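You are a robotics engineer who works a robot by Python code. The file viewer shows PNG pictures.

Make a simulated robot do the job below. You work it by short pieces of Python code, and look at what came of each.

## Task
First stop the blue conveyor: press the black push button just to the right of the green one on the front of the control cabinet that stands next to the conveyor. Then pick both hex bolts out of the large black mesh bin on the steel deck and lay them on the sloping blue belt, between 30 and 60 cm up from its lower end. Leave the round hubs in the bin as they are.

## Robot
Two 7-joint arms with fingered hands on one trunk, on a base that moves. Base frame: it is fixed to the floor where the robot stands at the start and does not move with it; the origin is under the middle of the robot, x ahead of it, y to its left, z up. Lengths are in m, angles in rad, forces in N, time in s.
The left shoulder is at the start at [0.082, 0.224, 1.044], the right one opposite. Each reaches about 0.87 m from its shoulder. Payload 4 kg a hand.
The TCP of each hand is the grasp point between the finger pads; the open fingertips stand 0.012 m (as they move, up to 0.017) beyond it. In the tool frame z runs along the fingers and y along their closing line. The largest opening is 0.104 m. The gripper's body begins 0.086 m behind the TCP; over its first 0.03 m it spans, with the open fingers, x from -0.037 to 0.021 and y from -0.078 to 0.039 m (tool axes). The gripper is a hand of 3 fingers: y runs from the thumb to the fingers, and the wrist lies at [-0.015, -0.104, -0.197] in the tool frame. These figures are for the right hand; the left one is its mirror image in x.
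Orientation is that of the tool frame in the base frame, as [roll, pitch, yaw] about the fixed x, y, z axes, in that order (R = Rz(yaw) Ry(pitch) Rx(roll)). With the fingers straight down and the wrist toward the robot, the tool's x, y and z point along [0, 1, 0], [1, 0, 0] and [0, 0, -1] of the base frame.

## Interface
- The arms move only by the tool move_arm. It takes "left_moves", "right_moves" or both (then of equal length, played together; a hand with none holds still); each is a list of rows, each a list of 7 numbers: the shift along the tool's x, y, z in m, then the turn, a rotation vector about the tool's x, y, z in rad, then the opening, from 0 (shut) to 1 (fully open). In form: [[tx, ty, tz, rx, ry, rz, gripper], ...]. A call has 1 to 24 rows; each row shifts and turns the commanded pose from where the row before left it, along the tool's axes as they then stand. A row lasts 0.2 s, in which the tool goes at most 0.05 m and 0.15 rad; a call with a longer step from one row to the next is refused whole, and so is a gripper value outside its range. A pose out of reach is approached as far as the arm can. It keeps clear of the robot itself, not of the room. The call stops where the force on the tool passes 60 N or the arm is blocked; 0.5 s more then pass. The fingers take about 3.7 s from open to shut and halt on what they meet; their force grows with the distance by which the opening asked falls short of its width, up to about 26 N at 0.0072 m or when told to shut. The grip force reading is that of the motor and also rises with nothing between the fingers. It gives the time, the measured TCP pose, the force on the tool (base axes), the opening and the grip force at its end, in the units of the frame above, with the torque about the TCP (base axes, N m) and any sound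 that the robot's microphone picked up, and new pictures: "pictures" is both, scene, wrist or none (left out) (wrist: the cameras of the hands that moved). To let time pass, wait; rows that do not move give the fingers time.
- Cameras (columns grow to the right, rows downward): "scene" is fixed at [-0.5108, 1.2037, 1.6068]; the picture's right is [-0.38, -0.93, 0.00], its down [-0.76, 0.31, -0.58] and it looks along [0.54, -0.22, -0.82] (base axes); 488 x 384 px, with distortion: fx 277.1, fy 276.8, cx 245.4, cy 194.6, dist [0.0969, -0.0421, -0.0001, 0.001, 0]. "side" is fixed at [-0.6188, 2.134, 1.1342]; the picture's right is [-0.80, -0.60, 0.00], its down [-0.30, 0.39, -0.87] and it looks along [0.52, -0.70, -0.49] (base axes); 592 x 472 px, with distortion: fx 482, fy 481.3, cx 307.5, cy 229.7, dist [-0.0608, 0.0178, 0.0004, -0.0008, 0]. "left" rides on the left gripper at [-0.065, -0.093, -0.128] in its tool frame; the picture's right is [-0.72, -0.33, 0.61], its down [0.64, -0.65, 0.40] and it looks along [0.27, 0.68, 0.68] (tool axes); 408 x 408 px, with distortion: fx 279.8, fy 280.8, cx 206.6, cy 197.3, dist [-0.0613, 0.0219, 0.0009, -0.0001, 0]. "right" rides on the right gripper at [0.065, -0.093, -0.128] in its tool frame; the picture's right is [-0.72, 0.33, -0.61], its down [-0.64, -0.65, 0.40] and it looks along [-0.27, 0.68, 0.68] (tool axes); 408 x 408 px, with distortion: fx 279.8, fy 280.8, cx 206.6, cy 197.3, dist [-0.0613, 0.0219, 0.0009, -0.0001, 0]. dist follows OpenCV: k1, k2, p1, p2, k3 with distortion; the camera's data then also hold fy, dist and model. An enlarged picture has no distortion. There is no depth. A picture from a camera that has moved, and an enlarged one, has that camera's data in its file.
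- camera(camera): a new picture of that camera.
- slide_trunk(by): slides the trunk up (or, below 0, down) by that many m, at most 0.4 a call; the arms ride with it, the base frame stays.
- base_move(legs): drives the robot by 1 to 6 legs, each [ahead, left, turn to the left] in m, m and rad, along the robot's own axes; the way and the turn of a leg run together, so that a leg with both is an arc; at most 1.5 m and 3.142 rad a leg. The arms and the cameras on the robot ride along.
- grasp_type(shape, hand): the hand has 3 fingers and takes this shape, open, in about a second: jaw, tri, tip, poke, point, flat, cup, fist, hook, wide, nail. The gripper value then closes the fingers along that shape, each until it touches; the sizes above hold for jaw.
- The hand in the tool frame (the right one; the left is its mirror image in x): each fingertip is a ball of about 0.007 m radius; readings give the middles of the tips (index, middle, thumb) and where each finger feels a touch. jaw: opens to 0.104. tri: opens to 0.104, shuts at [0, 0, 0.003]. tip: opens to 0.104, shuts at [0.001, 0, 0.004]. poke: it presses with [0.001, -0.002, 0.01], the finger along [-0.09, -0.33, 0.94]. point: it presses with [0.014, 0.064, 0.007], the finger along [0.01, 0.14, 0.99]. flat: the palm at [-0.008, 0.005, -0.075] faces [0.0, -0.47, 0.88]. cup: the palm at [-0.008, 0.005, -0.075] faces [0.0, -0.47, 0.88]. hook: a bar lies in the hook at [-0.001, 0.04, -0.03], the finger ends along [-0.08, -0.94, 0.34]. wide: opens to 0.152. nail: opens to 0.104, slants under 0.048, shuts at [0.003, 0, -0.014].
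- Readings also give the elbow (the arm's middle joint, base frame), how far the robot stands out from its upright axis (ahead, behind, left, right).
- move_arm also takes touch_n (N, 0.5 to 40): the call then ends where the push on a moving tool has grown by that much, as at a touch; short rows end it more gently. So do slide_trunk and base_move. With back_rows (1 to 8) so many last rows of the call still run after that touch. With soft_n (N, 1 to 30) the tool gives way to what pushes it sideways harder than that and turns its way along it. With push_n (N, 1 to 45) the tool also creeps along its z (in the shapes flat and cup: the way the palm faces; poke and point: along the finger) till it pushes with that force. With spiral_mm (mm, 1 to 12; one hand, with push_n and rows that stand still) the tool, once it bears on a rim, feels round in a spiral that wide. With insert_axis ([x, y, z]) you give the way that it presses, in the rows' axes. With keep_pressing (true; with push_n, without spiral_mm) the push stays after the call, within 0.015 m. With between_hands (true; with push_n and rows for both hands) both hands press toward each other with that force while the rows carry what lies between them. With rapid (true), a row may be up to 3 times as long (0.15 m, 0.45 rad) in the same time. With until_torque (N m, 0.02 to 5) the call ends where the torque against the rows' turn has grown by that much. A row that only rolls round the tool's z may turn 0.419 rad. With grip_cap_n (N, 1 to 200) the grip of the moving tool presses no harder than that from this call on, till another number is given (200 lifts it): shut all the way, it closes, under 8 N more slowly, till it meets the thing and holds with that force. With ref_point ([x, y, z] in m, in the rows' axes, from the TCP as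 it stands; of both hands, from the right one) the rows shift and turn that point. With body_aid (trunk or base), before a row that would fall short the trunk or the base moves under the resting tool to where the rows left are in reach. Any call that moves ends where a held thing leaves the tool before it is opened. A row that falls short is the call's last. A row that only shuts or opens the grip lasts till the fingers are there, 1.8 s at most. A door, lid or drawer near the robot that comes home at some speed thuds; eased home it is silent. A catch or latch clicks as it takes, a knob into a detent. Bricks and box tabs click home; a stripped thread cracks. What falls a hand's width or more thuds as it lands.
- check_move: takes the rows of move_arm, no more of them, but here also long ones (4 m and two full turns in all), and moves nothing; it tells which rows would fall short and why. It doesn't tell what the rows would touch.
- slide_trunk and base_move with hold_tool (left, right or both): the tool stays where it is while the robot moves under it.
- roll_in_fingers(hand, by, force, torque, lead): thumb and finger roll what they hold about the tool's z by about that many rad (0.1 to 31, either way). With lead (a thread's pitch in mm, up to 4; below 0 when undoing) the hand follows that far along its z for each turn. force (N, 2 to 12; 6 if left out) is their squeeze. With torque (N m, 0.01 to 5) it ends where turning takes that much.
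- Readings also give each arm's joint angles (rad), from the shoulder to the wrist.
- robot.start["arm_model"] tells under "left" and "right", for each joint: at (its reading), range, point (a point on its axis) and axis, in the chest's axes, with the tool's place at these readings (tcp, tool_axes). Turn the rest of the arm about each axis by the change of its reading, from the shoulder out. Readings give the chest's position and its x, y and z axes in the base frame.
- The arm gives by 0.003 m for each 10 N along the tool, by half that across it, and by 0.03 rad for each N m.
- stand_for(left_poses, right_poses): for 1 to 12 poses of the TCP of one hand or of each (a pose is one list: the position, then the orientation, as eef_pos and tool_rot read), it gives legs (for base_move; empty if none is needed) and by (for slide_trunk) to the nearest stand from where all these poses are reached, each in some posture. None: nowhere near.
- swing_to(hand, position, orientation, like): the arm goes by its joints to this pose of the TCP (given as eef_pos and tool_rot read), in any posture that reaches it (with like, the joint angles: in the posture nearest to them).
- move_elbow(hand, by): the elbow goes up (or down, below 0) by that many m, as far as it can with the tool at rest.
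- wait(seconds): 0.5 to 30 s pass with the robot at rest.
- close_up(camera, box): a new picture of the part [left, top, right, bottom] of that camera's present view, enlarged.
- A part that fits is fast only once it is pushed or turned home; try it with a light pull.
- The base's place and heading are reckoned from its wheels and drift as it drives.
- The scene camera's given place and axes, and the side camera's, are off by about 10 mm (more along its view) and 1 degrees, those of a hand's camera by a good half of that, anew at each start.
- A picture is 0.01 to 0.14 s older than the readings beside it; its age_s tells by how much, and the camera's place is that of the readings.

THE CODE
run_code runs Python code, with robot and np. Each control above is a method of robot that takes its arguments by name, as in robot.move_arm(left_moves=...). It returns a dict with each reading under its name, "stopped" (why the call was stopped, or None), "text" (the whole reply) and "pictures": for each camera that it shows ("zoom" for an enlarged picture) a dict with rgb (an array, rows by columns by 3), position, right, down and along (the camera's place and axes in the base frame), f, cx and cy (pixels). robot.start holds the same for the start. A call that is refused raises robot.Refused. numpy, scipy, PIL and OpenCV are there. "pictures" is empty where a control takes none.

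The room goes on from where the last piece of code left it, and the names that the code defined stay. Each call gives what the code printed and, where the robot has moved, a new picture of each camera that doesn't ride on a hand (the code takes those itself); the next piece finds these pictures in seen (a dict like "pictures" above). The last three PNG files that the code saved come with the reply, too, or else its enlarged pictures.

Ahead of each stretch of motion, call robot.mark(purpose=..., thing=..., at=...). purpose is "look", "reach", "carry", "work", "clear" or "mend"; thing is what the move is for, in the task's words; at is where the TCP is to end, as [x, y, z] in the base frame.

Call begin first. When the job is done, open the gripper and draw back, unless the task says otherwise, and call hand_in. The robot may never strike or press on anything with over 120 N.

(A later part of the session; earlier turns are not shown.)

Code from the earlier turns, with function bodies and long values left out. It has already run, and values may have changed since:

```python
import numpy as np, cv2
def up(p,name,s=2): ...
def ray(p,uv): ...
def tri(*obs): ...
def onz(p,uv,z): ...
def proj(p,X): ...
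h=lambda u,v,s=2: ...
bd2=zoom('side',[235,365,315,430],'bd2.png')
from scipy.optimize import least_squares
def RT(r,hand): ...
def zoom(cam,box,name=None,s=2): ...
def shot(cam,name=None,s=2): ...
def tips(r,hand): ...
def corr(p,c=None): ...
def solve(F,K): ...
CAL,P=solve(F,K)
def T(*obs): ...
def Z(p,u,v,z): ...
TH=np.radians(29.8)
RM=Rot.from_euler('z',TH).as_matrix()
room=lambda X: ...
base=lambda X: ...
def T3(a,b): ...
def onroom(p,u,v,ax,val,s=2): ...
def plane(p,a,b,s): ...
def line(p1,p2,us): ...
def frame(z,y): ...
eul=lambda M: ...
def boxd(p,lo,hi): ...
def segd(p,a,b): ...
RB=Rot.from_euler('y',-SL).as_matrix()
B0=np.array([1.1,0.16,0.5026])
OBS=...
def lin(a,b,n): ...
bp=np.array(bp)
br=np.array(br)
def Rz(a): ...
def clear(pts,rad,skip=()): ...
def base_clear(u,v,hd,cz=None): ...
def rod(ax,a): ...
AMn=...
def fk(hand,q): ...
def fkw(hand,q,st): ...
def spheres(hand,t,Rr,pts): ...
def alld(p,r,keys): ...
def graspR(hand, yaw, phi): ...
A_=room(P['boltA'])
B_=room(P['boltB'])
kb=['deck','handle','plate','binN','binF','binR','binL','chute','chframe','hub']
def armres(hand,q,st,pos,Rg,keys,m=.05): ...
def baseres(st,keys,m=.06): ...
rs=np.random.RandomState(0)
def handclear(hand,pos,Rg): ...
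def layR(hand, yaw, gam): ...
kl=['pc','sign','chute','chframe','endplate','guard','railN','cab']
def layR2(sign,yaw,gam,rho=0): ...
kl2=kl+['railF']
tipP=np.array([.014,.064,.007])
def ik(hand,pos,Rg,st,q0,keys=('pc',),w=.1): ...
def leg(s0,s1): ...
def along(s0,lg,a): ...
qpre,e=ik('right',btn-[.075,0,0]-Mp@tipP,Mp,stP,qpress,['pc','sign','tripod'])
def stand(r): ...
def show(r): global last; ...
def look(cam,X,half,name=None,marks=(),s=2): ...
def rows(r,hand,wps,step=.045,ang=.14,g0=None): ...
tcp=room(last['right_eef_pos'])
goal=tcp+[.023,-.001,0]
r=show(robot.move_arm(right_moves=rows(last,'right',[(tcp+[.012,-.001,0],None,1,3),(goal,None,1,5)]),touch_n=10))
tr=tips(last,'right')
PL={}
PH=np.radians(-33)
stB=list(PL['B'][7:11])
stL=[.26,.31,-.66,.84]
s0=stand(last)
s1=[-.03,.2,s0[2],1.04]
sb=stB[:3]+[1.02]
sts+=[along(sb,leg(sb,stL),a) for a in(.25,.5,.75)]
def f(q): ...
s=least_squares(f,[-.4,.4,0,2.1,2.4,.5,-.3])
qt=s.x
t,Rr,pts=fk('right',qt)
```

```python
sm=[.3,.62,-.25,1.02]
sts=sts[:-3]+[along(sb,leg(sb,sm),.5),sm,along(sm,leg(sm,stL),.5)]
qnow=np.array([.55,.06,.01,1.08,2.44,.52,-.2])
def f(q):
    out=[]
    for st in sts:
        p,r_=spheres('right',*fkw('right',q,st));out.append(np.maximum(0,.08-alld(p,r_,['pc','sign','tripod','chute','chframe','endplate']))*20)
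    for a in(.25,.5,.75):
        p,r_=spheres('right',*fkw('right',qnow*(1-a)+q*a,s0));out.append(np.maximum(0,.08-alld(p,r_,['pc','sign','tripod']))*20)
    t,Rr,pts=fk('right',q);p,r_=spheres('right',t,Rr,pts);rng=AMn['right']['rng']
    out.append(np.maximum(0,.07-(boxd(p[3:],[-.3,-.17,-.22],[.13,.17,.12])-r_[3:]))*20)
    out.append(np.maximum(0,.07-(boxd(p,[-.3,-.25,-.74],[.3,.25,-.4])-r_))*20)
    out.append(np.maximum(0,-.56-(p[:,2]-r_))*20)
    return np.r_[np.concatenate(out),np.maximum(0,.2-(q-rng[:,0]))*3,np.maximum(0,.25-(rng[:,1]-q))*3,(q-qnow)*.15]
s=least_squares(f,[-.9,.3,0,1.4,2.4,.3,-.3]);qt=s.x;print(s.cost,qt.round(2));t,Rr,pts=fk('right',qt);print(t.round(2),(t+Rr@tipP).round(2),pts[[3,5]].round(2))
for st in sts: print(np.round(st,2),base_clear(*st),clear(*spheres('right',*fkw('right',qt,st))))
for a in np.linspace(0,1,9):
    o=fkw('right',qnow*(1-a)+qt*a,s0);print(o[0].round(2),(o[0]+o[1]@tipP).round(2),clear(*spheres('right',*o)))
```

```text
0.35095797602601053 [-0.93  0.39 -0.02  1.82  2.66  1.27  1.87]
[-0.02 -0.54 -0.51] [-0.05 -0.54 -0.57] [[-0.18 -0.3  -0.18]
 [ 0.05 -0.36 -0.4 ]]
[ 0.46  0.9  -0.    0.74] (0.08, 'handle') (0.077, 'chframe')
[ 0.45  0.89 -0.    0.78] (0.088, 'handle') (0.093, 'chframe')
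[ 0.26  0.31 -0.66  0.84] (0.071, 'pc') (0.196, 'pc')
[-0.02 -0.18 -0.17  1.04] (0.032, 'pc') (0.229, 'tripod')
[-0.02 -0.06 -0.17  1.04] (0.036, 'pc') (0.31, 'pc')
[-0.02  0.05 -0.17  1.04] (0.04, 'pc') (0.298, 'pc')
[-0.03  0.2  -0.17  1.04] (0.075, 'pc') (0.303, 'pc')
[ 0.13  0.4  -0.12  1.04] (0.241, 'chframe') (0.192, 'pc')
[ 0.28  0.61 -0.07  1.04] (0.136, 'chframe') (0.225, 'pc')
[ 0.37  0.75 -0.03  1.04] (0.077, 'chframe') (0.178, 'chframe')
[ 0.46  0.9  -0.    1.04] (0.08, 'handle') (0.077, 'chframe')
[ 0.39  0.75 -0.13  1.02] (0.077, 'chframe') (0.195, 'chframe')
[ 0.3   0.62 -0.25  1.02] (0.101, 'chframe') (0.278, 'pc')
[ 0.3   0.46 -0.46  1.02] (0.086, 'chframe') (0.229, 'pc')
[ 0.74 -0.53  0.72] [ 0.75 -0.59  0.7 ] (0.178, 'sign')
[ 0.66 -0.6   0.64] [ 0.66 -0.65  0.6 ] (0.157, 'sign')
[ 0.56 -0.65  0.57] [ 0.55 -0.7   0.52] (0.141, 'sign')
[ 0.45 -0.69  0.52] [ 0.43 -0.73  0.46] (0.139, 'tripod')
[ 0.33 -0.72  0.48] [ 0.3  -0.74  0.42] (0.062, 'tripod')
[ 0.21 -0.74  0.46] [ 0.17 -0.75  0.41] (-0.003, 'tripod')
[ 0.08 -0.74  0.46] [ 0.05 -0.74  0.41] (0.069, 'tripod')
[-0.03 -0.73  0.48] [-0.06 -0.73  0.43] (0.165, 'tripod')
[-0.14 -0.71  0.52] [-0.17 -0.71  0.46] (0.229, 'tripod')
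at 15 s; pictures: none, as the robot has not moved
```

```python
for m in([0.0,.45,-.1,1.04],[0.05,.5,-.1,1.04],[.05,.6,-.05,1.04],[.1,.6,0,1.04],[-.04,.55,-.05,1.04],[-.04,.65,-.05,1.04]):
    a=min(clear(*spheres('right',*fkw('right',qnow*(1-a)+qt*a,m))) for a in np.linspace(0,1,17))
    print(m,a)
    lg=leg(s0,m);ss=[along(s0,lg,a) for a in np.linspace(0,1,21)]
    print('  drive1',min(base_clear(*s) for s in ss),min(clear(*spheres('right',*fkw('right',qnow,s))) for s in ss),min(clear(*spheres('left',*fkw('left',last['left_joint angles'],s))) for s in ss))
    lg=leg(m,stB);ss=[along(m,lg,a) for a in np.linspace(0,1,21)]
    print('  drive2',min(base_clear(*s) for s in ss),min(clear(*spheres('right',*fkw('right',qt,s))) for s in ss),min(clear(*spheres('left',*fkw('left',last['left_joint angles'],s))) for s in ss))
```

```text
[0.0, 0.45, -0.1, 1.04] (0.01, 'sign')
  drive1 (0.011, 'pc') (0.122, 'chframe') (0.238, 'chute')
  drive2 (0.076, 'chframe') (0.077, 'chframe') (0.145, 'chute')
[0.05, 0.5, -0.1, 1.04] (0.049, 'sign')
  drive1 (-0.009, 'pc') (0.075, 'chframe') (0.211, 'chute')
  drive2 (0.075, 'chframe') (0.077, 'chframe') (0.145, 'chute')
[0.05, 0.6, -0.05, 1.04] (-0.015, 'chframe')
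  drive1 (-0.012, 'pc') (0.024, 'chframe') (0.154, 'chute')
  drive2 (0.08, 'chframe') (0.077, 'chframe') (0.145, 'chute')
[0.1, 0.6, 0, 1.04] (-0.028, 'chframe')
  drive1 (-0.038, 'pc') (0.014, 'chframe') (0.147, 'chute')
  drive2 (0.079, 'chframe') (0.077, 'chframe') (0.145, 'chute')
[-0.04, 0.55, -0.05, 1.04] (0.047, 'chframe')
  drive1 (0.019, 'pc') (0.047, 'chframe') (0.196, 'chute')
  drive2 (0.08, 'handle') (0.077, 'chframe') (0.145, 'chute')
[-0.04, 0.65, -0.05, 1.04] (-0.019, 'chframe')
  drive1 (0.019, 'pc') (0.014, 'chframe') (0.17, 'chute')
  drive2 (0.08, 'handle') (0.077, 'chframe') (0.149, 'chute')
at 15 s; pictures: none, as the robot has not moved
```

```python
sts2=sts[:3]+[sts[3],sts[7],sts[10]]
def f(q):
    out=[]
    for st in sts2:
        p,r_=spheres('right',*fkw('right',q,st));out.append(np.maximum(0,.08-alld(p,r_,['pc','sign','chute','chframe']))*20)
    for a in np.linspace(.2,1,12):
        p,r_=spheres('right',*fkw('right',qnow*(1-a)+q*a,s0));out.append(np.maximum(0,.09-alld(p,r_,['pc','sign','tripod']))*20)
    t,Rr,pts=fk('right',q);p,r_=spheres('right',t,Rr,pts);rng=AMn['right']['rng']
    out.append(np.maximum(0,.05-(boxd(p[3:],[-.3,-.17,-.22],[.13,.17,.12])-r_[3:]))*20)
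    out.append(np.maximum(0,.06-(boxd(p,[-.3,-.25,-.74],[.3,.25,-.4])-r_))*20)
    out.append(np.maximum(0,-.59-(p[:,2]-r_))*20)
    return np.r_[np.concatenate(out),np.maximum(0,.15-(q-rng[:,0]))*6,np.maximum(0,.2-(rng[:,1]-q))*6,(q-qnow)*.15]
sol=[]
for k in range(10):
    s=least_squares(f,np.array([-.9,.4,0,1.9,2.2,0,-.3])+rs.randn(7)*[.1,.2,.3,.2,.6,.9,.8],max_nfev=30);sol.append((s.cost,s.x))
for c,q in sorted(sol,key=lambda a:a[0])[:6]:
    t,Rr,pts=fk('right',q)
    print(round(c,2),q.round(2),t.round(2),pts[[3,5]].round(2).tolist(),min(clear(*spheres('right',*fkw('right',qnow*(1-a)+q*a,s0))) for a in np.linspace(0,1,25)),min(clear(*spheres('right',*fkw('right',q,st))) for st in sts))
```

```text
0.05 [-1.    0.54 -0.14  1.46  2.62 -0.76 -0.26] [ 0.08 -0.29 -0.54] [[-0.19, -0.34, -0.15], [-0.08, -0.4, -0.45]] (0.09, 'tripod') (0.08, 'chframe')
0.05 [-1.    0.36  0.    1.39  2.63 -0.83 -0.32] [ 0.09 -0.31 -0.54] [[-0.19, -0.29, -0.17], [-0.1, -0.39, -0.46]] (0.09, 'tripod') (0.08, 'chframe')
0.05 [-1.    0.6  -0.18  1.49  2.66 -0.75  0.11] [ 0.1  -0.3  -0.53] [[-0.18, -0.35, -0.14], [-0.08, -0.41, -0.44]] (0.089, 'tripod') (0.08, 'chframe')
0.06 [-1.    0.37  0.02  1.41  2.55 -0.9   0.36] [ 0.1  -0.32 -0.53] [[-0.19, -0.29, -0.17], [-0.1, -0.4, -0.46]] (0.089, 'tripod') (0.08, 'chframe')
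0.08 [-1.    0.38  0.14  1.56  1.88 -0.76 -1.67] [ 0.04 -0.34 -0.61] [[-0.19, -0.3, -0.17], [-0.05, -0.43, -0.42]] (0.089, 'tripod') (0.08, 'chframe')
0.09 [-1.    0.34  0.25  1.9   1.09 -1.21 -0.25] [ 0.02 -0.31 -0.54] [[-0.2, -0.29, -0.17], [0.03, -0.43, -0.35]] (0.086, 'tripod') (0.08, 'chframe')
at 15 s; pictures: none, as the robot has not moved
```

```python
qt=np.array([-.97,.38,.03,1.42,2.6,-.72,-.3])
t,Rr,pts=fk('right',qt);print(t.round(2),(t+Rr@tipP).round(2))
def sph2(hand,q,st):
    o=fkw(hand,q,st);p,r_=spheres(hand,*o)
    ex=[tipP] if hand=='right' else [[0,.02,0],[0,-.02,0]]
    return np.vstack([p,np.array(ex)@o[1].T+o[0]]),np.r_[r_,[.01]*len(ex)]
print(min(clear(*sph2('right',qt,st)) for st in sts))
tcp=room(last['right_eef_pos'])
t,Rr,_=fkw('right',qt,s0)
robot.mark(purpose='clear',thing='black push button on the control cabinet',at=[float(x) for x in base(t)])
r=show(robot.move_arm(right_moves=rows(last,'right',[(tcp-[.06,0,0],None,1,3)])))
r=show(robot.slide_trunk(by=.28))
st=stand(r);qn=np.array(r['right_joint angles'])
c=min(clear(*sph2('right',qn*(1-a)+qt*a,st)) for a in np.linspace(0,1,31));print(c)
if c[0]>.06:
    t,Rr,_=fkw('right',qt,st)
    r=show(robot.swing_to(hand='right',position=list(base(t)),orientation=list(eul(RM@Rr)),like=list(qt)))
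p3=look('scene',P['stop'],30,'c.png')
```

```text
[ 0.12 -0.34 -0.55] [ 0.15 -0.38 -0.59]
(0.014, 'chframe')
t 16.7 stopped None stand [-0.017 -0.175 -0.167  0.761] chest z axis [-0.008, -0.0087, 0.9999]
left tcp [ 0.5638 -0.1524  0.6313] q [0.998, 0.778, -0.604, 1.974, 0.799, -1.759, 0.995] F [0.3, -0.2, 0.3] w 0.1036 0.0 clr (0.121, 'sign')
right tcp [ 0.7297 -0.5272  0.4455] q [0.546, 0.056, 0.009, 1.084, 2.435, 0.534, -0.204] F [0.4, 0.6, 0.3] w 0.0959 0.0 clr (0.052, 'sign')
t 20.7 stopped None stand [-0.017 -0.175 -0.167  1.04 ] chest z axis [-0.008, -0.0088, 0.9999]
left tcp [ 0.5637 -0.152   0.9114] q [0.997, 0.78, -0.607, 1.965, 0.798, -1.749, 0.99] F [-0.1, 0.2, 0.1] w 0.1036 0.0 clr (0.354, 'chframe')
right tcp [ 0.7286 -0.5269  0.7245] q [0.553, 0.065, -0.009, 1.068, 2.429, 0.538, -0.176] F [0.3, 0.5, -0.4] w 0.0959 0.1 clr (0.177, 'cab')
(0.071, 'tripod')
t 24.6 stopped None stand [-0.017 -0.175 -0.167  1.041] chest z axis [-0.0096, -0.0101, 0.9999]
left tcp [ 0.5631 -0.1511  0.9118] q [0.997, 0.782, -0.606, 1.96, 0.801, -1.747, 0.984] F [-0.6, -0.2, 0.1] w 0.1036 0.0 clr (0.355, 'chframe')
right tcp [ 0.0381 -0.5325  0.4844] q [-0.963, 0.353, 0.061, 1.447, 2.508, -0.695, -0.227] F [0.0, 0.1, -0.5] w 0.0959 0.1 clr (0.183, 'tripod')
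at 25 s; pictures: scene, side, c.png
```

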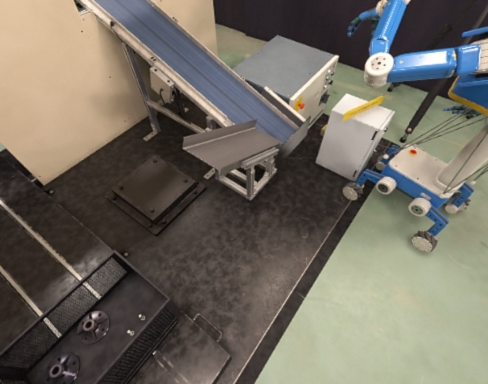

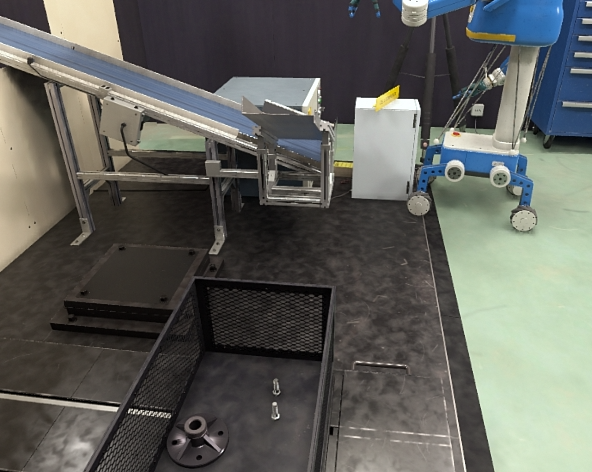

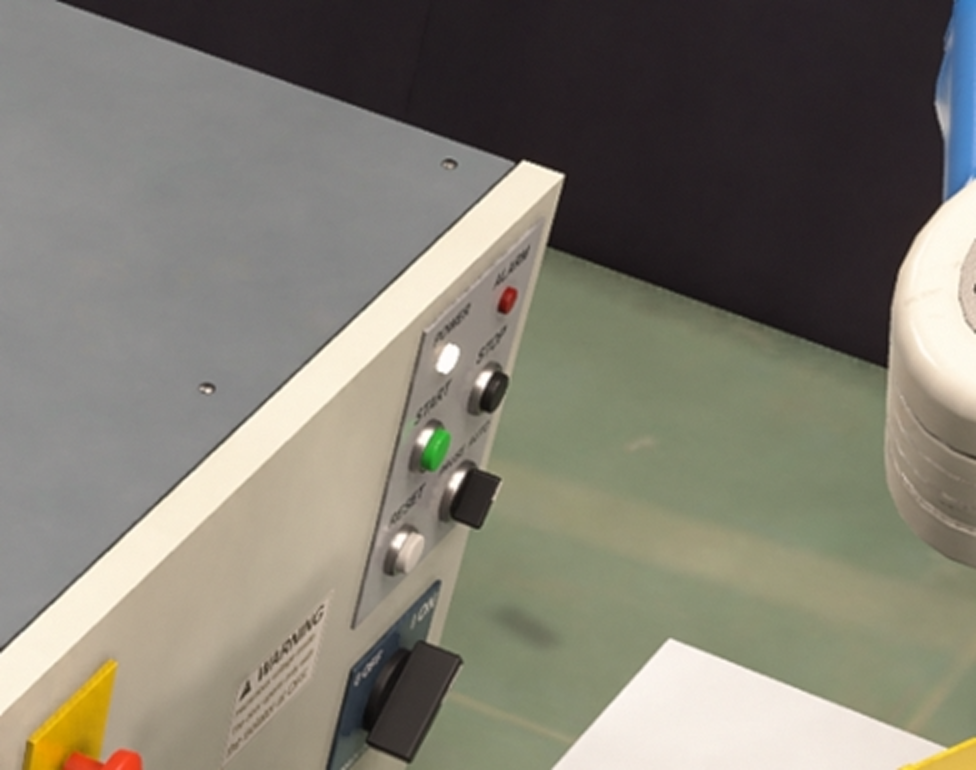

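```python
qR=np.array(last['right_joint angles'])
def rightres(st,m=.07):
    out=[]
    for cz in(st[3],1.04):
        p,r_=sph2('right',qR,list(st[:3])+[cz]);out.append(np.maximum(0,m-alld(p,r_,['pc','sign','chute','chframe']))*30)
    return np.concatenate(out)
for bolt,nm in[(A_,'A'),(B_,'B')]:
    f=lambda x:np.r_[armres('left',x[:7],x[7:11],bolt-[0,0,.012],graspR('left',x[11],PH),kb,.06),baseres(x[7:11],kb,.07),rightres(x[7:11]),(x[7:10]-[.41,.88,0])*[3,3,1],(x[10]-.8)*3]
    s=least_squares(f,PL[nm],max_nfev=80);x=s.x;PL[nm]=x;o=fkw('left',x[:7],x[7:11])
    print(nm,round(s.cost,2),x[:7].round(2),x[7:11].round(3),round(np.degrees(x[11])),clear(*spheres('left',*o)),base_clear(*x[7:11]))
stB=list(PL['B'][7:11])
def checkdrive(r,path):
    s=stand(r);legs=[]
    for m in path:
        lg=leg(s,m);ss=[along(s,lg,a) for a in np.linspace(0,1,21)];legs.append(lg)
        print(np.round(lg,3),min(base_clear(*x) for x in ss),[min(clear(*sph2(hh,r[hh+'_joint angles'],x)) for x in ss) for hh in('left','right')]);s=ss[-1]
    return legs
legs=checkdrive(last,[[-.05,.17,-.17],stB])
# right hand against own base at the lowest trunk
p,r_=sph2('right',qR,[0,0,0,stB[3]-.01]);print(min((np.linalg.norm(p-b,axis=1)-r_-rb).min() for b,rb in zip(bp,br)),(p[:,2]-r_).min())
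qL=np.array(last['left_joint angles'])
for a in np.linspace(0,1,9):
    o=fkw('left',qL*(1-a)+PL['B'][:7]*a,stB[:3]+[1.04]);print(o[0].round(2),clear(*spheres('left',*o)))
```

```text
A 0.02 [ 0.2   1.09 -0.84  0.89  2.18 -1.44 -1.7 ] [ 0.415  0.902 -0.052  0.78 ] -74 (0.06, 'binN') (0.08, 'handle')
B 0.05 [ 0.24  1.2  -0.88  0.85  2.18 -1.58 -1.83] [ 0.417  0.914 -0.057  0.734] -81 (0.06, 'binF') (0.069, 'handle')
[-0.09   0.334 -0.003] (0.032, 'pc') [(0.28, 'chframe'), (0.163, 'tripod')]
[0.38  0.793 0.113] (0.069, 'handle') [(0.118, 'chute'), (0.07, 'chframe')]
0.12827712842444405 0.1209649106537087
[1.01 1.   0.9 ] (0.302, 'chute')
[0.99 1.06 0.82] (0.293, 'chute')
[0.96 1.12 0.76] (0.313, 'chute')
[0.92 1.17 0.7 ] (0.246, 'binF')
[0.88 1.23 0.65] (0.185, 'binF')
[0.83 1.28 0.62] (0.146, 'binR')
[0.79 1.32 0.59] (0.128, 'binR')
[0.74 1.37 0.56] (0.138, 'binR')
[0.7  1.43 0.55] (0.162, 'binN')
at 25 s; pictures: none, as the robot has not moved
```

```python
robot.mark(purpose='reach',thing='first hex bolt in the black mesh bin',at=[float(x) for x in base(B_-[0,0,.012])])
r=show(robot.base_move(legs=legs))
tl=tips(last,'left');tr=tips(last,'right')
st=stand(last)
def bpt(p,st): return base(Rz(st[2])@np.array(p)+[st[0],st[1],0])
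BM=[[.1257,.1038,.3458],[.1147,-.0525,.3543],[.1005,.2086,.248],[-.1041,.2084,.2474],[.2392,.2512,.0812]]
mk=[bpt(p,st) for p in BM]
p1=look('scene',bpt([.05,0,.25],st),65,'a.png',mk+tr[:1]);p2=look('side',bpt([.05,0,.25],st),110,'b.png',mk+tr[:1])
```

```text
t 31.2 stopped None stand [ 0.403  0.919 -0.044  1.042] chest z axis [-0.0108, -0.0094, 0.9999]
left tcp [0.9814 1.0083 0.9124] q [1.004, 0.771, -0.616, 1.953, 0.792, -1.749, 0.988] F [0.1, 0.2, -0.3] w 0.1036 0.0 clr (0.306, 'chute')
right tcp [0.5067 0.5654 0.4843] q [-0.951, 0.354, 0.061, 1.428, 2.51, -0.703, -0.227] F [0.6, -0.9, 0.5] w 0.0959 0.1 clr (0.119, 'chframe')
a.png mark [329. 392.]
a.png mark [469. 253.]
a.png mark [274. 554.]
a.png mark [470. 734.]
a.png mark [152. 540.]
a.png mark [687. -97.]
b.png mark [477. 440.]
b.png mark [510. 312.]
b.png mark [496. 658.]
b.png mark [818. 694.]
b.png mark [277. 865.]
b.png mark [500.  12.]
at 31 s; pictures: scene, side, a.png, b.png
```

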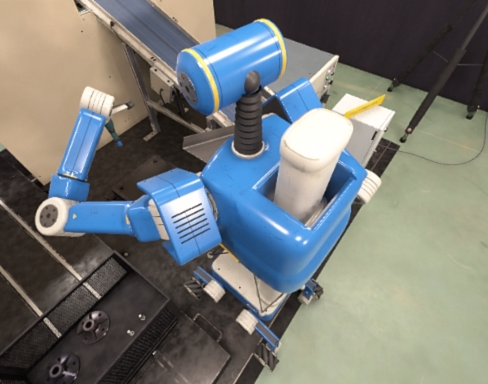

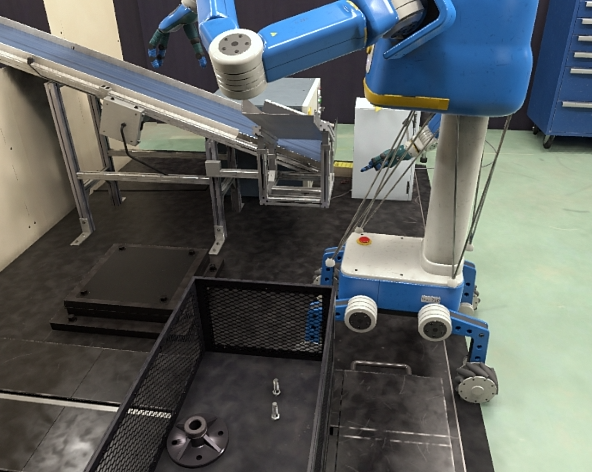

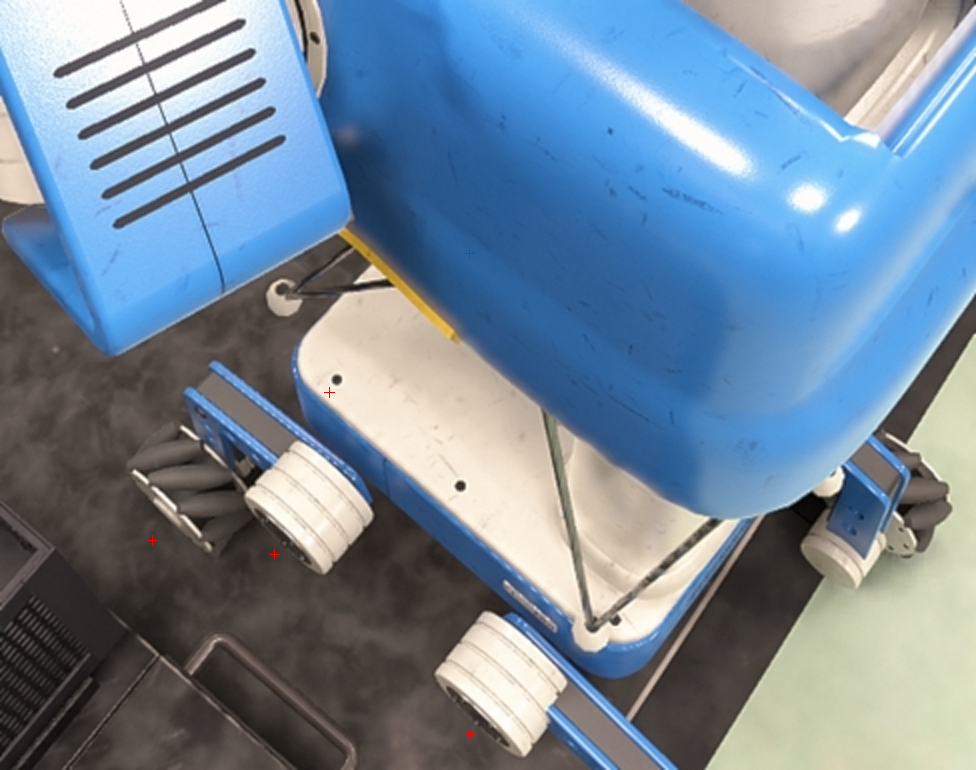

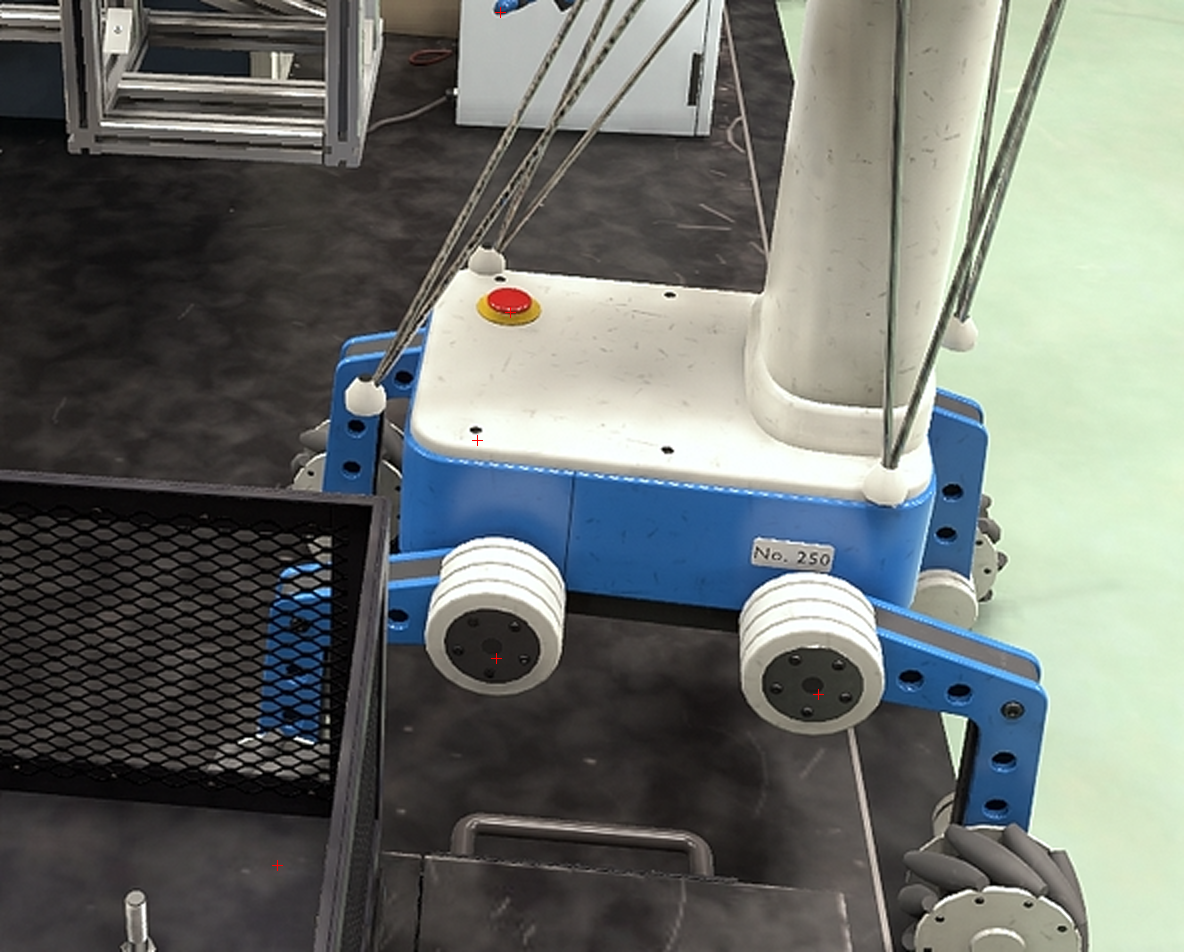

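```python
X,e=T((p1,337,380),(p2,476,430));OFF=room(X)-room(mk[0]);print(OFF,e)
print(room(Z(p2,491,647,.248))-room(mk[2]),room(Z(p2,813,684,.2474))-room(mk[3]),room(Z(p2,509,298,.3543))-room(mk[1]))
OFF[2]=0
def stand(r):
    x,y,hd=r['robot x, y, heading'];p=room([x,y,0])+OFF;return [p[0],p[1],hd-TH,r['chest position'][2]]
st=stand(last);print(st)
RgB=graspR('left',np.radians(-81),PH);stg=st[:3]+[.73]
qg,e=ik('left',B_-[0,0,.012],RgB,stg,PL['B'][:7],kb);print(qg.round(2),e,clear(*spheres('left',*fkw('left',qg,stg))))
qh,e=ik('left',B_+[0,0,.05],RgB,stg,qg,kb);print(qh.round(2),e,clear(*spheres('left',*fkw('left',qh,stg))))
if qg[3]>.6:
    pos=B_+[0,0,.05+st[3]-.73]-OFF
    r=show(robot.swing_to(hand='left',position=list(base(pos)),orientation=list(eul(RM@RgB)),like=list(qh)))
    tl=[x+base(OFF) for x in tips(last,'left')];c=np.mean(tl,0)
    p1=look('scene',c,35,'a.png',tl);p2=look('side',c,60,'b.png',tl);p3=look('left',base(B_-OFF),204,'c.png',[base(B_-OFF),base(A_-OFF)])
```

```text
[ 0.0013 -0.0109  0.001 ] [0.0001, 0.0001]
[ 0.0036 -0.011   0.    ] [ 0.002  -0.0089  0.    ] [ 0.0015 -0.0198  0.    ]
[np.float64(0.40470000000000006), np.float64(0.9079), np.float64(-0.044108117094310284), 1.0422]
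[ 0.31  1.16 -0.9   0.76  2.16 -1.63 -1.85] 0.0 (0.054, 'binN')
[ 0.24  1.35 -0.85  1.03  2.24 -1.62 -1.73] 0.0 (0.06, 'binF')
t 35.3 stopped None stand [ 0.405  0.908 -0.044  1.044] chest z axis [-0.0121, -0.0077, 0.9999]
left tcp [0.6967 1.4376 0.6166] q [0.267, 1.281, -0.803, 0.942, 2.169, -1.677, -1.724] F [-0.5, 0.2, 0.0] w 0.1039 0.0 clr (0.214, 'binN')
right tcp [0.5066 0.5665 0.4866] q [-0.948, 0.354, 0.061, 1.424, 2.51, -0.703, -0.227] F [-0.2, 0.7, -0.4] w 0.0959 0.0 clr (0.117, 'chframe')
a.png mark [590. 286.]
a.png mark [576. 272.]
a.png mark [294. 640.]
b.png mark [629. 374.]
b.png mark [579. 409.]
b.png mark [589. 667.]
c.png mark [464. 743.]
c.png mark [435. 657.]
at 35 s; pictures: scene, side, a.png, b.png, c.png
```

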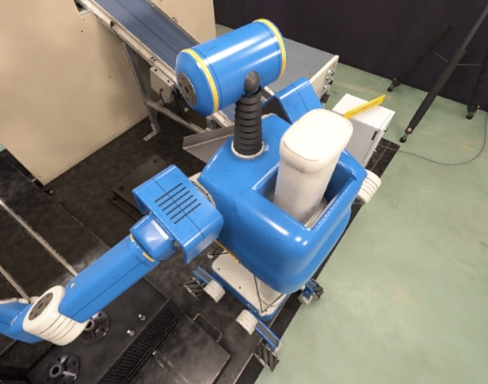

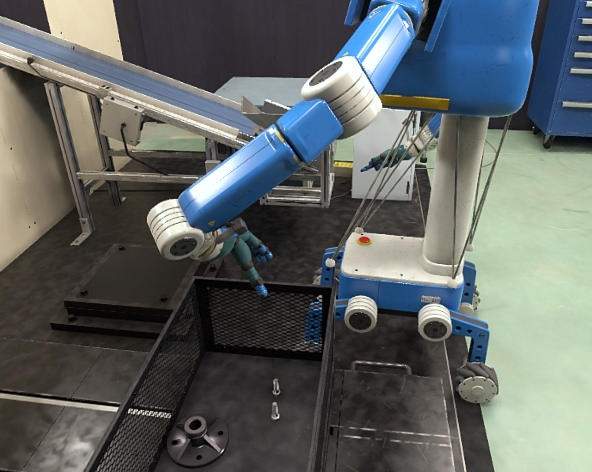

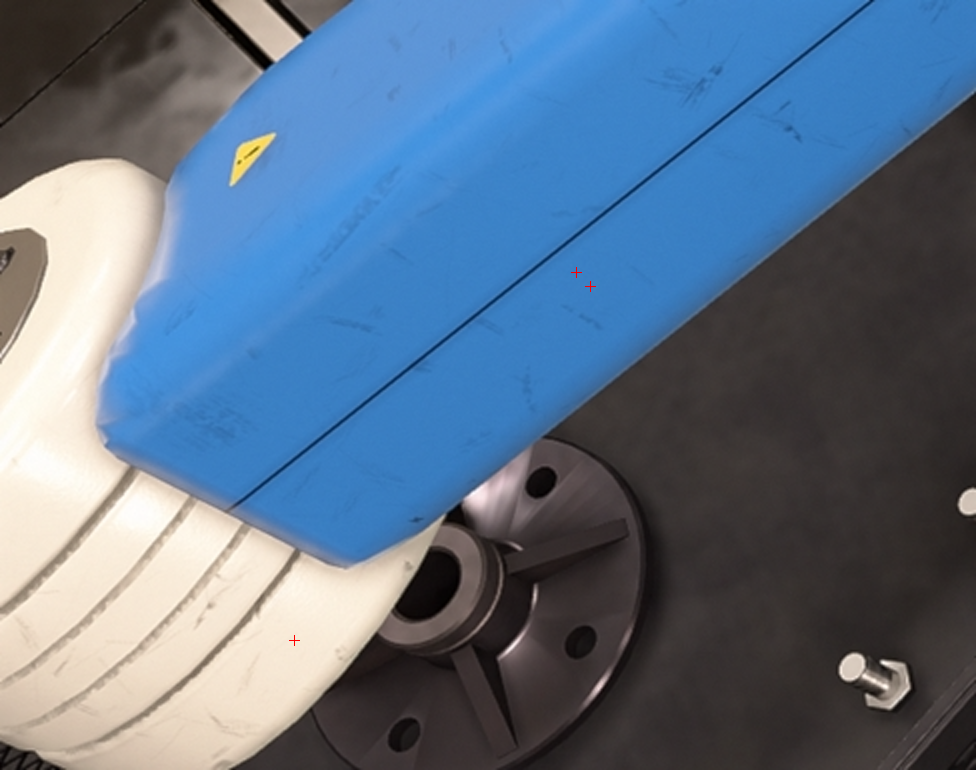

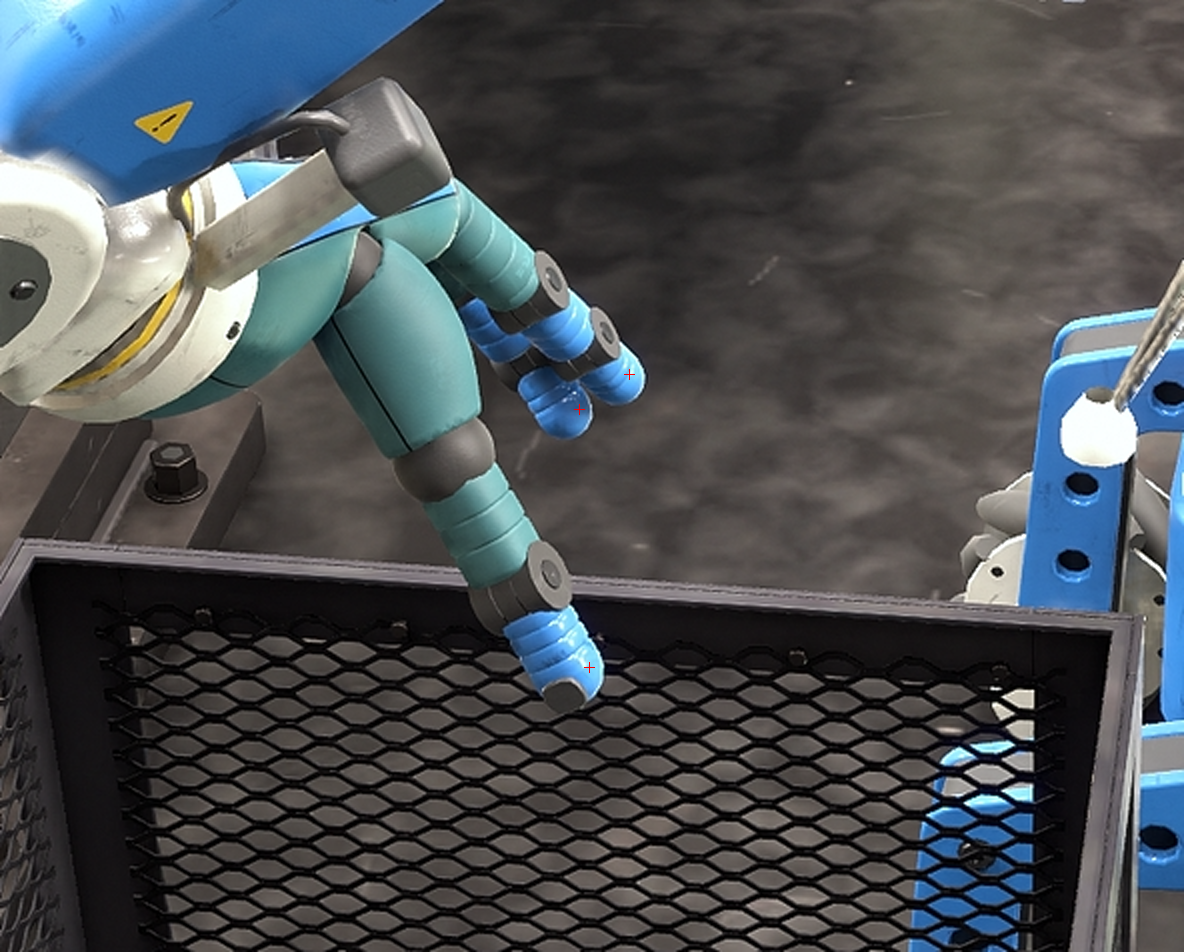

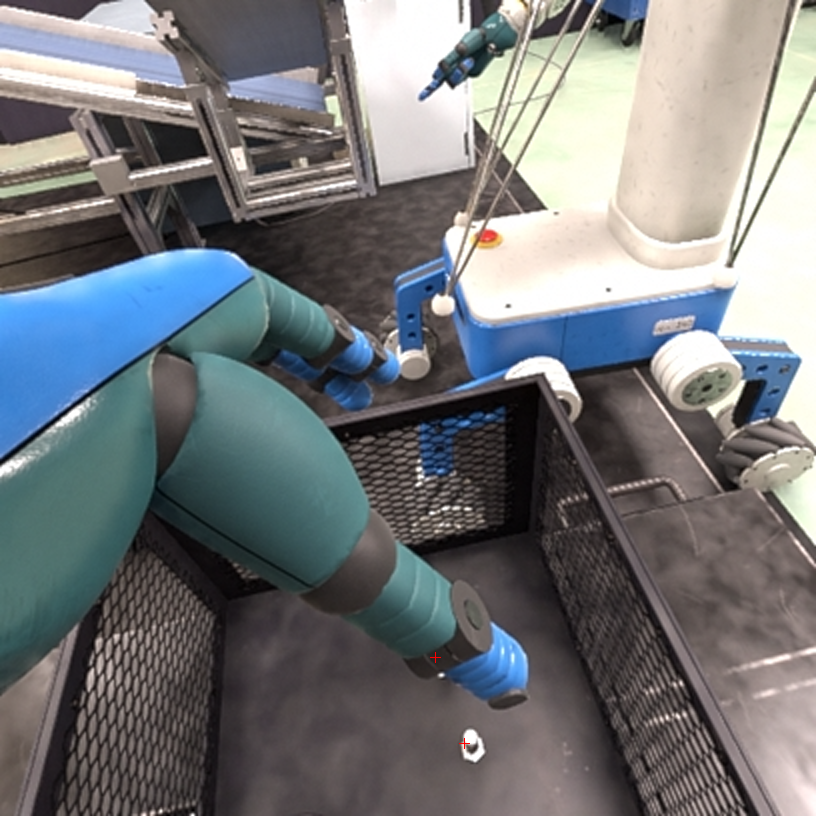

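```python
st=stand(last);st[3]-=.312;st[0]+=.004
c=[clear(*sph2(hh,last[hh+'_joint angles'],st)) for hh in('left','right')];print(c)
if min(c)[0]>.04:
    r=show(robot.slide_trunk(by=-.312))
    tl=[x+base(OFF) for x in tips(last,'left')];c=np.mean(tl+[base(B_)]*2,0)
    p1=look('scene',c,30,'a.png',tl);p2=look('side',c,50,'b.png',tl);p3=look('left',base(B_-OFF),130,'c.png',[base(B_-OFF),base(A_-OFF)]+tips(last,'left'))
```

```text
[(0.045, 'binF'), (0.196, 'chframe')]
t 39.5 stopped None stand [ 0.405  0.908 -0.044  0.731] chest z axis [-0.0121, -0.0077, 0.9999]
left tcp [0.6969 1.4379 0.3052] q [0.255, 1.295, -0.803, 0.963, 2.178, -1.667, -1.724] F [0.4, 0.0, -0.1] w 0.1039 0.1 clr (0.053, 'binF')
right tcp [0.5077 0.5667 0.1746] q [-0.955, 0.351, 0.066, 1.422, 2.51, -0.712, -0.23] F [-0.5, -0.3, -0.5] w 0.0959 0.1 clr (0.204, 'chframe')
a.png mark [572. 260.]
a.png mark [554. 244.]
a.png mark [318. 597.]
b.png mark [625. 257.]
b.png mark [574. 287.]
b.png mark [590. 655.]
c.png mark [409. 417.]
c.png mark [331. 216.]
c.png mark [332. 115.]
c.png mark [289. 158.]
c.png mark [515. 589.]
at 40 s; pictures: scene, side, a.png, b.png, c.png
```

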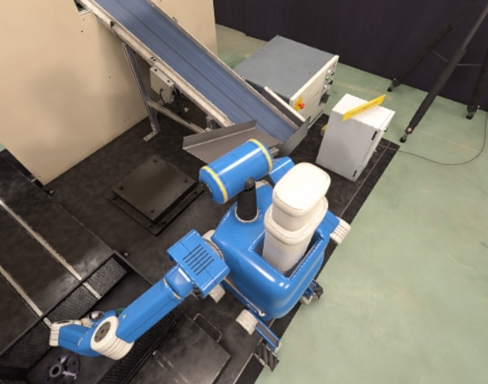

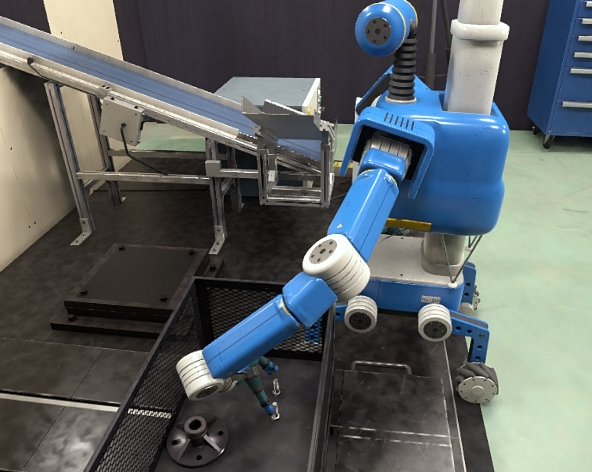

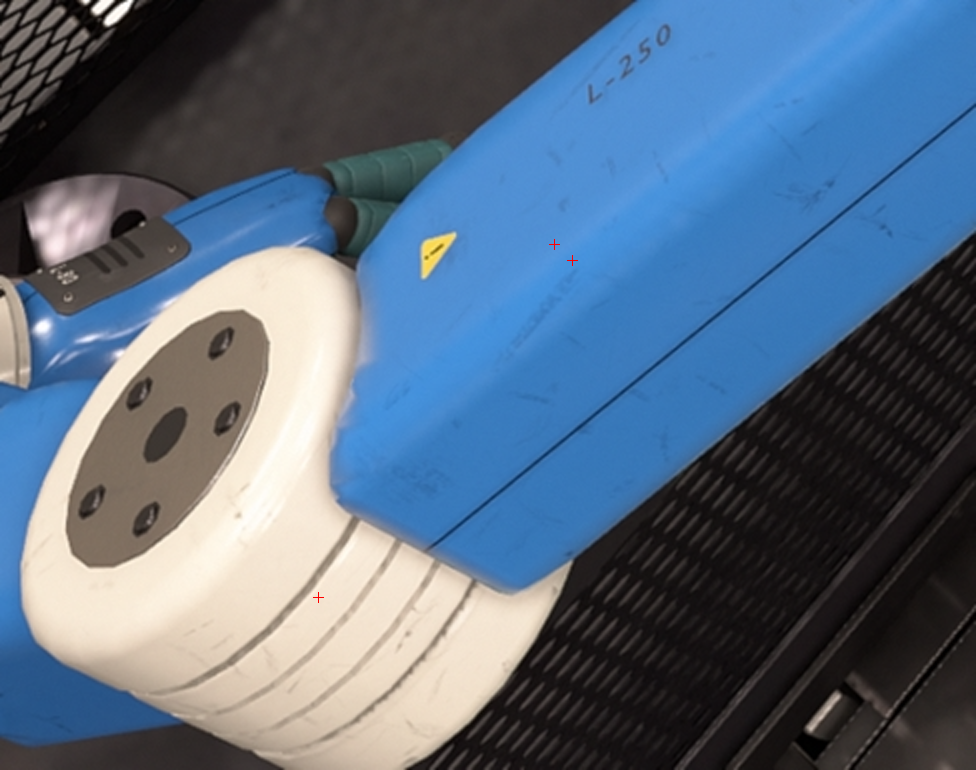

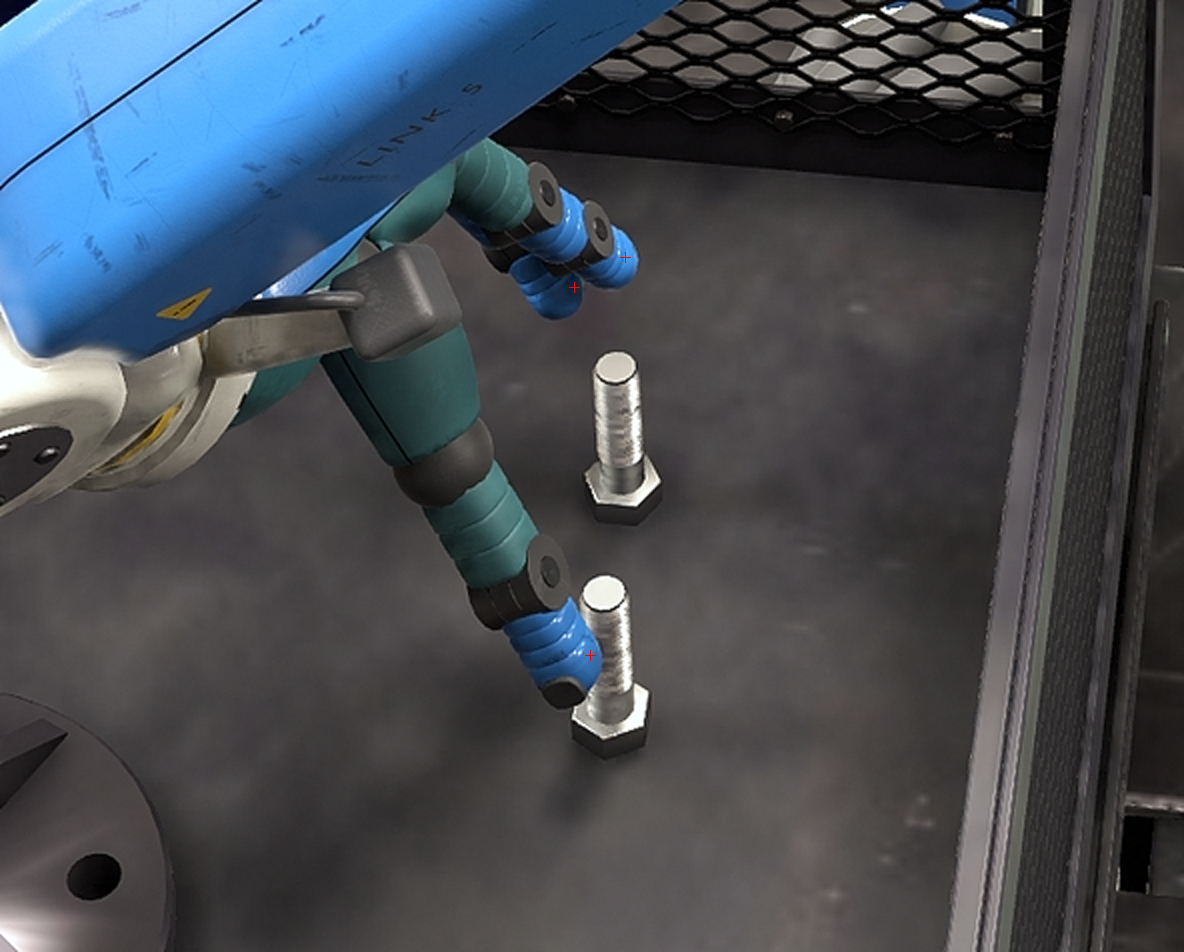

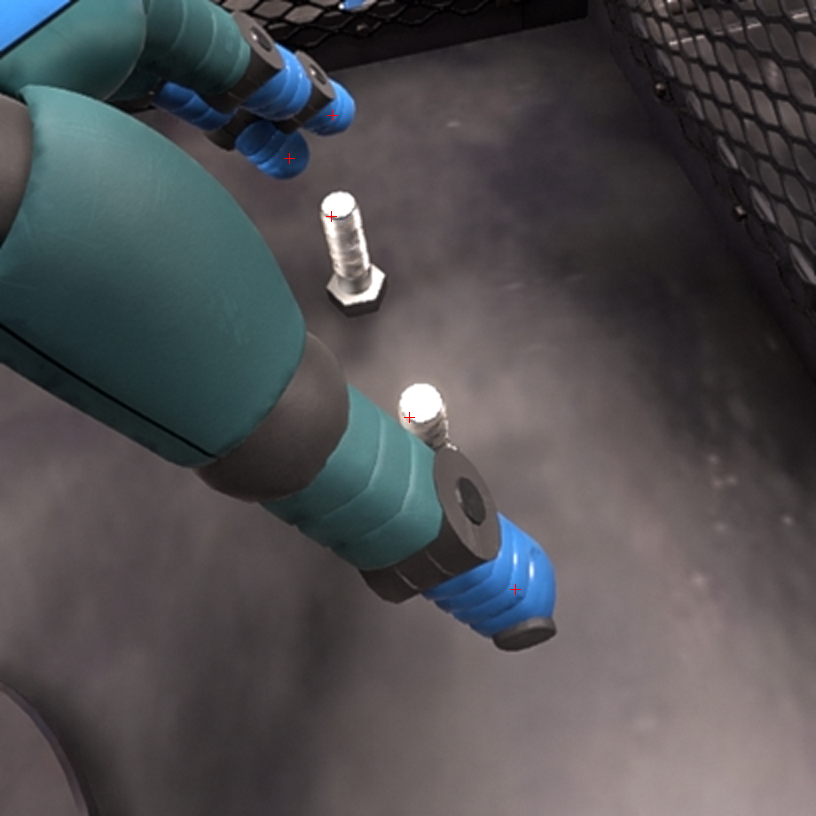

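```python
def fitoff(hobs,sobs):
    def f(o):
        e=[]
        for p,X,u,v in hobs: e+=list((proj(corr(p),base(X-o))-h(u,v))/p['f']*np.linalg.norm(base(X)-p['position'])*1000)
        for p,X,u,v in sobs: e+=list((proj(corr(p),X+base(o))-h(u,v))/p['f']*np.linalg.norm(X-p['position'])*1000)
        return np.r_[e,o[2]*300]
    s=least_squares(f,OFF);print(s.x.round(4),s.fun.round(1));return s.x
t_=tips(last,'left')
OFF=fitoff([(p3,B_,421,403),(p3,A_,339,205)],[(p2,t_[0],612,262),(p2,t_[1],556,293),(p2,t_[2],573,662)])
print('shank dia',73/2/bd2['f']*np.linalg.norm(P['boltB']-bd2['position']), 'head bottom',onroom(bd2,591,820,1,B_[1]+.0104),onroom(bd2,589,787,1,B_[1]+.0104))
GC=np.array([.002,0,.003])  # middle of the pinch in the left tool frame
def gpos(bolt,Rg,dz): return bolt+[0,0,dz]-OFF-Rg@GC
r=show(robot.move_arm(left_moves=rows(last,'left',[(gpos(B_,RgB,.018),RgB,.36,10)],g0=1)))
print(r['left_fingertips'])
tl=[x+base(OFF) for x in tips(last,'left')];c=np.mean(tl+[base(B_)]*2,0)
p2=look('side',c,40,'b.png',tl);p3=look('left',base(B_-OFF),80,'c.png',[base(B_-OFF),base(A_-OFF)]+tips(last,'left'))
```

```text
[ 0.0046 -0.0078  0.0004] [-0.3  0.3  0.4  0.7 -0.7  0.5  0.5  0.1 -0.1  0.3  0.1]
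shank dia 0.012277825232236713 head bottom [0.6971 1.4372 0.2071] [0.6971 1.4372 0.215 ]
t 42.0 stopped None stand [ 0.408  0.911 -0.044  0.731] chest z axis [-0.0121, -0.0077, 0.9999]
left tcp [0.6922 1.4339 0.2756] q [0.25, 1.23, -0.81, 0.901, 2.149, -1.639, -1.77] F [0.4, -0.1, 0.2] w 0.0372 0.0 clr (0.056, 'binF')
right tcp [0.5079 0.5669 0.1742] q [-0.953, 0.351, 0.066, 1.421, 2.508, -0.712, -0.23] F [-0.6, -0.5, -0.2] w 0.0959 0.0 clr (0.2, 'chframe')
[[-0.0057, 0.0237, 0.0037], [0.0106, 0.0261, 0.0034], [-0.0005, -0.0261, 0.0031]]
b.png mark [633. 363.]
b.png mark [564. 385.]
b.png mark [603. 580.]
c.png mark [408. 404.]
c.png mark [273.  62.]
c.png mark [383. 159.]
c.png mark [292. 218.]
c.png mark [489. 492.]
at 42 s; pictures: scene, side, b.png, c.png
```

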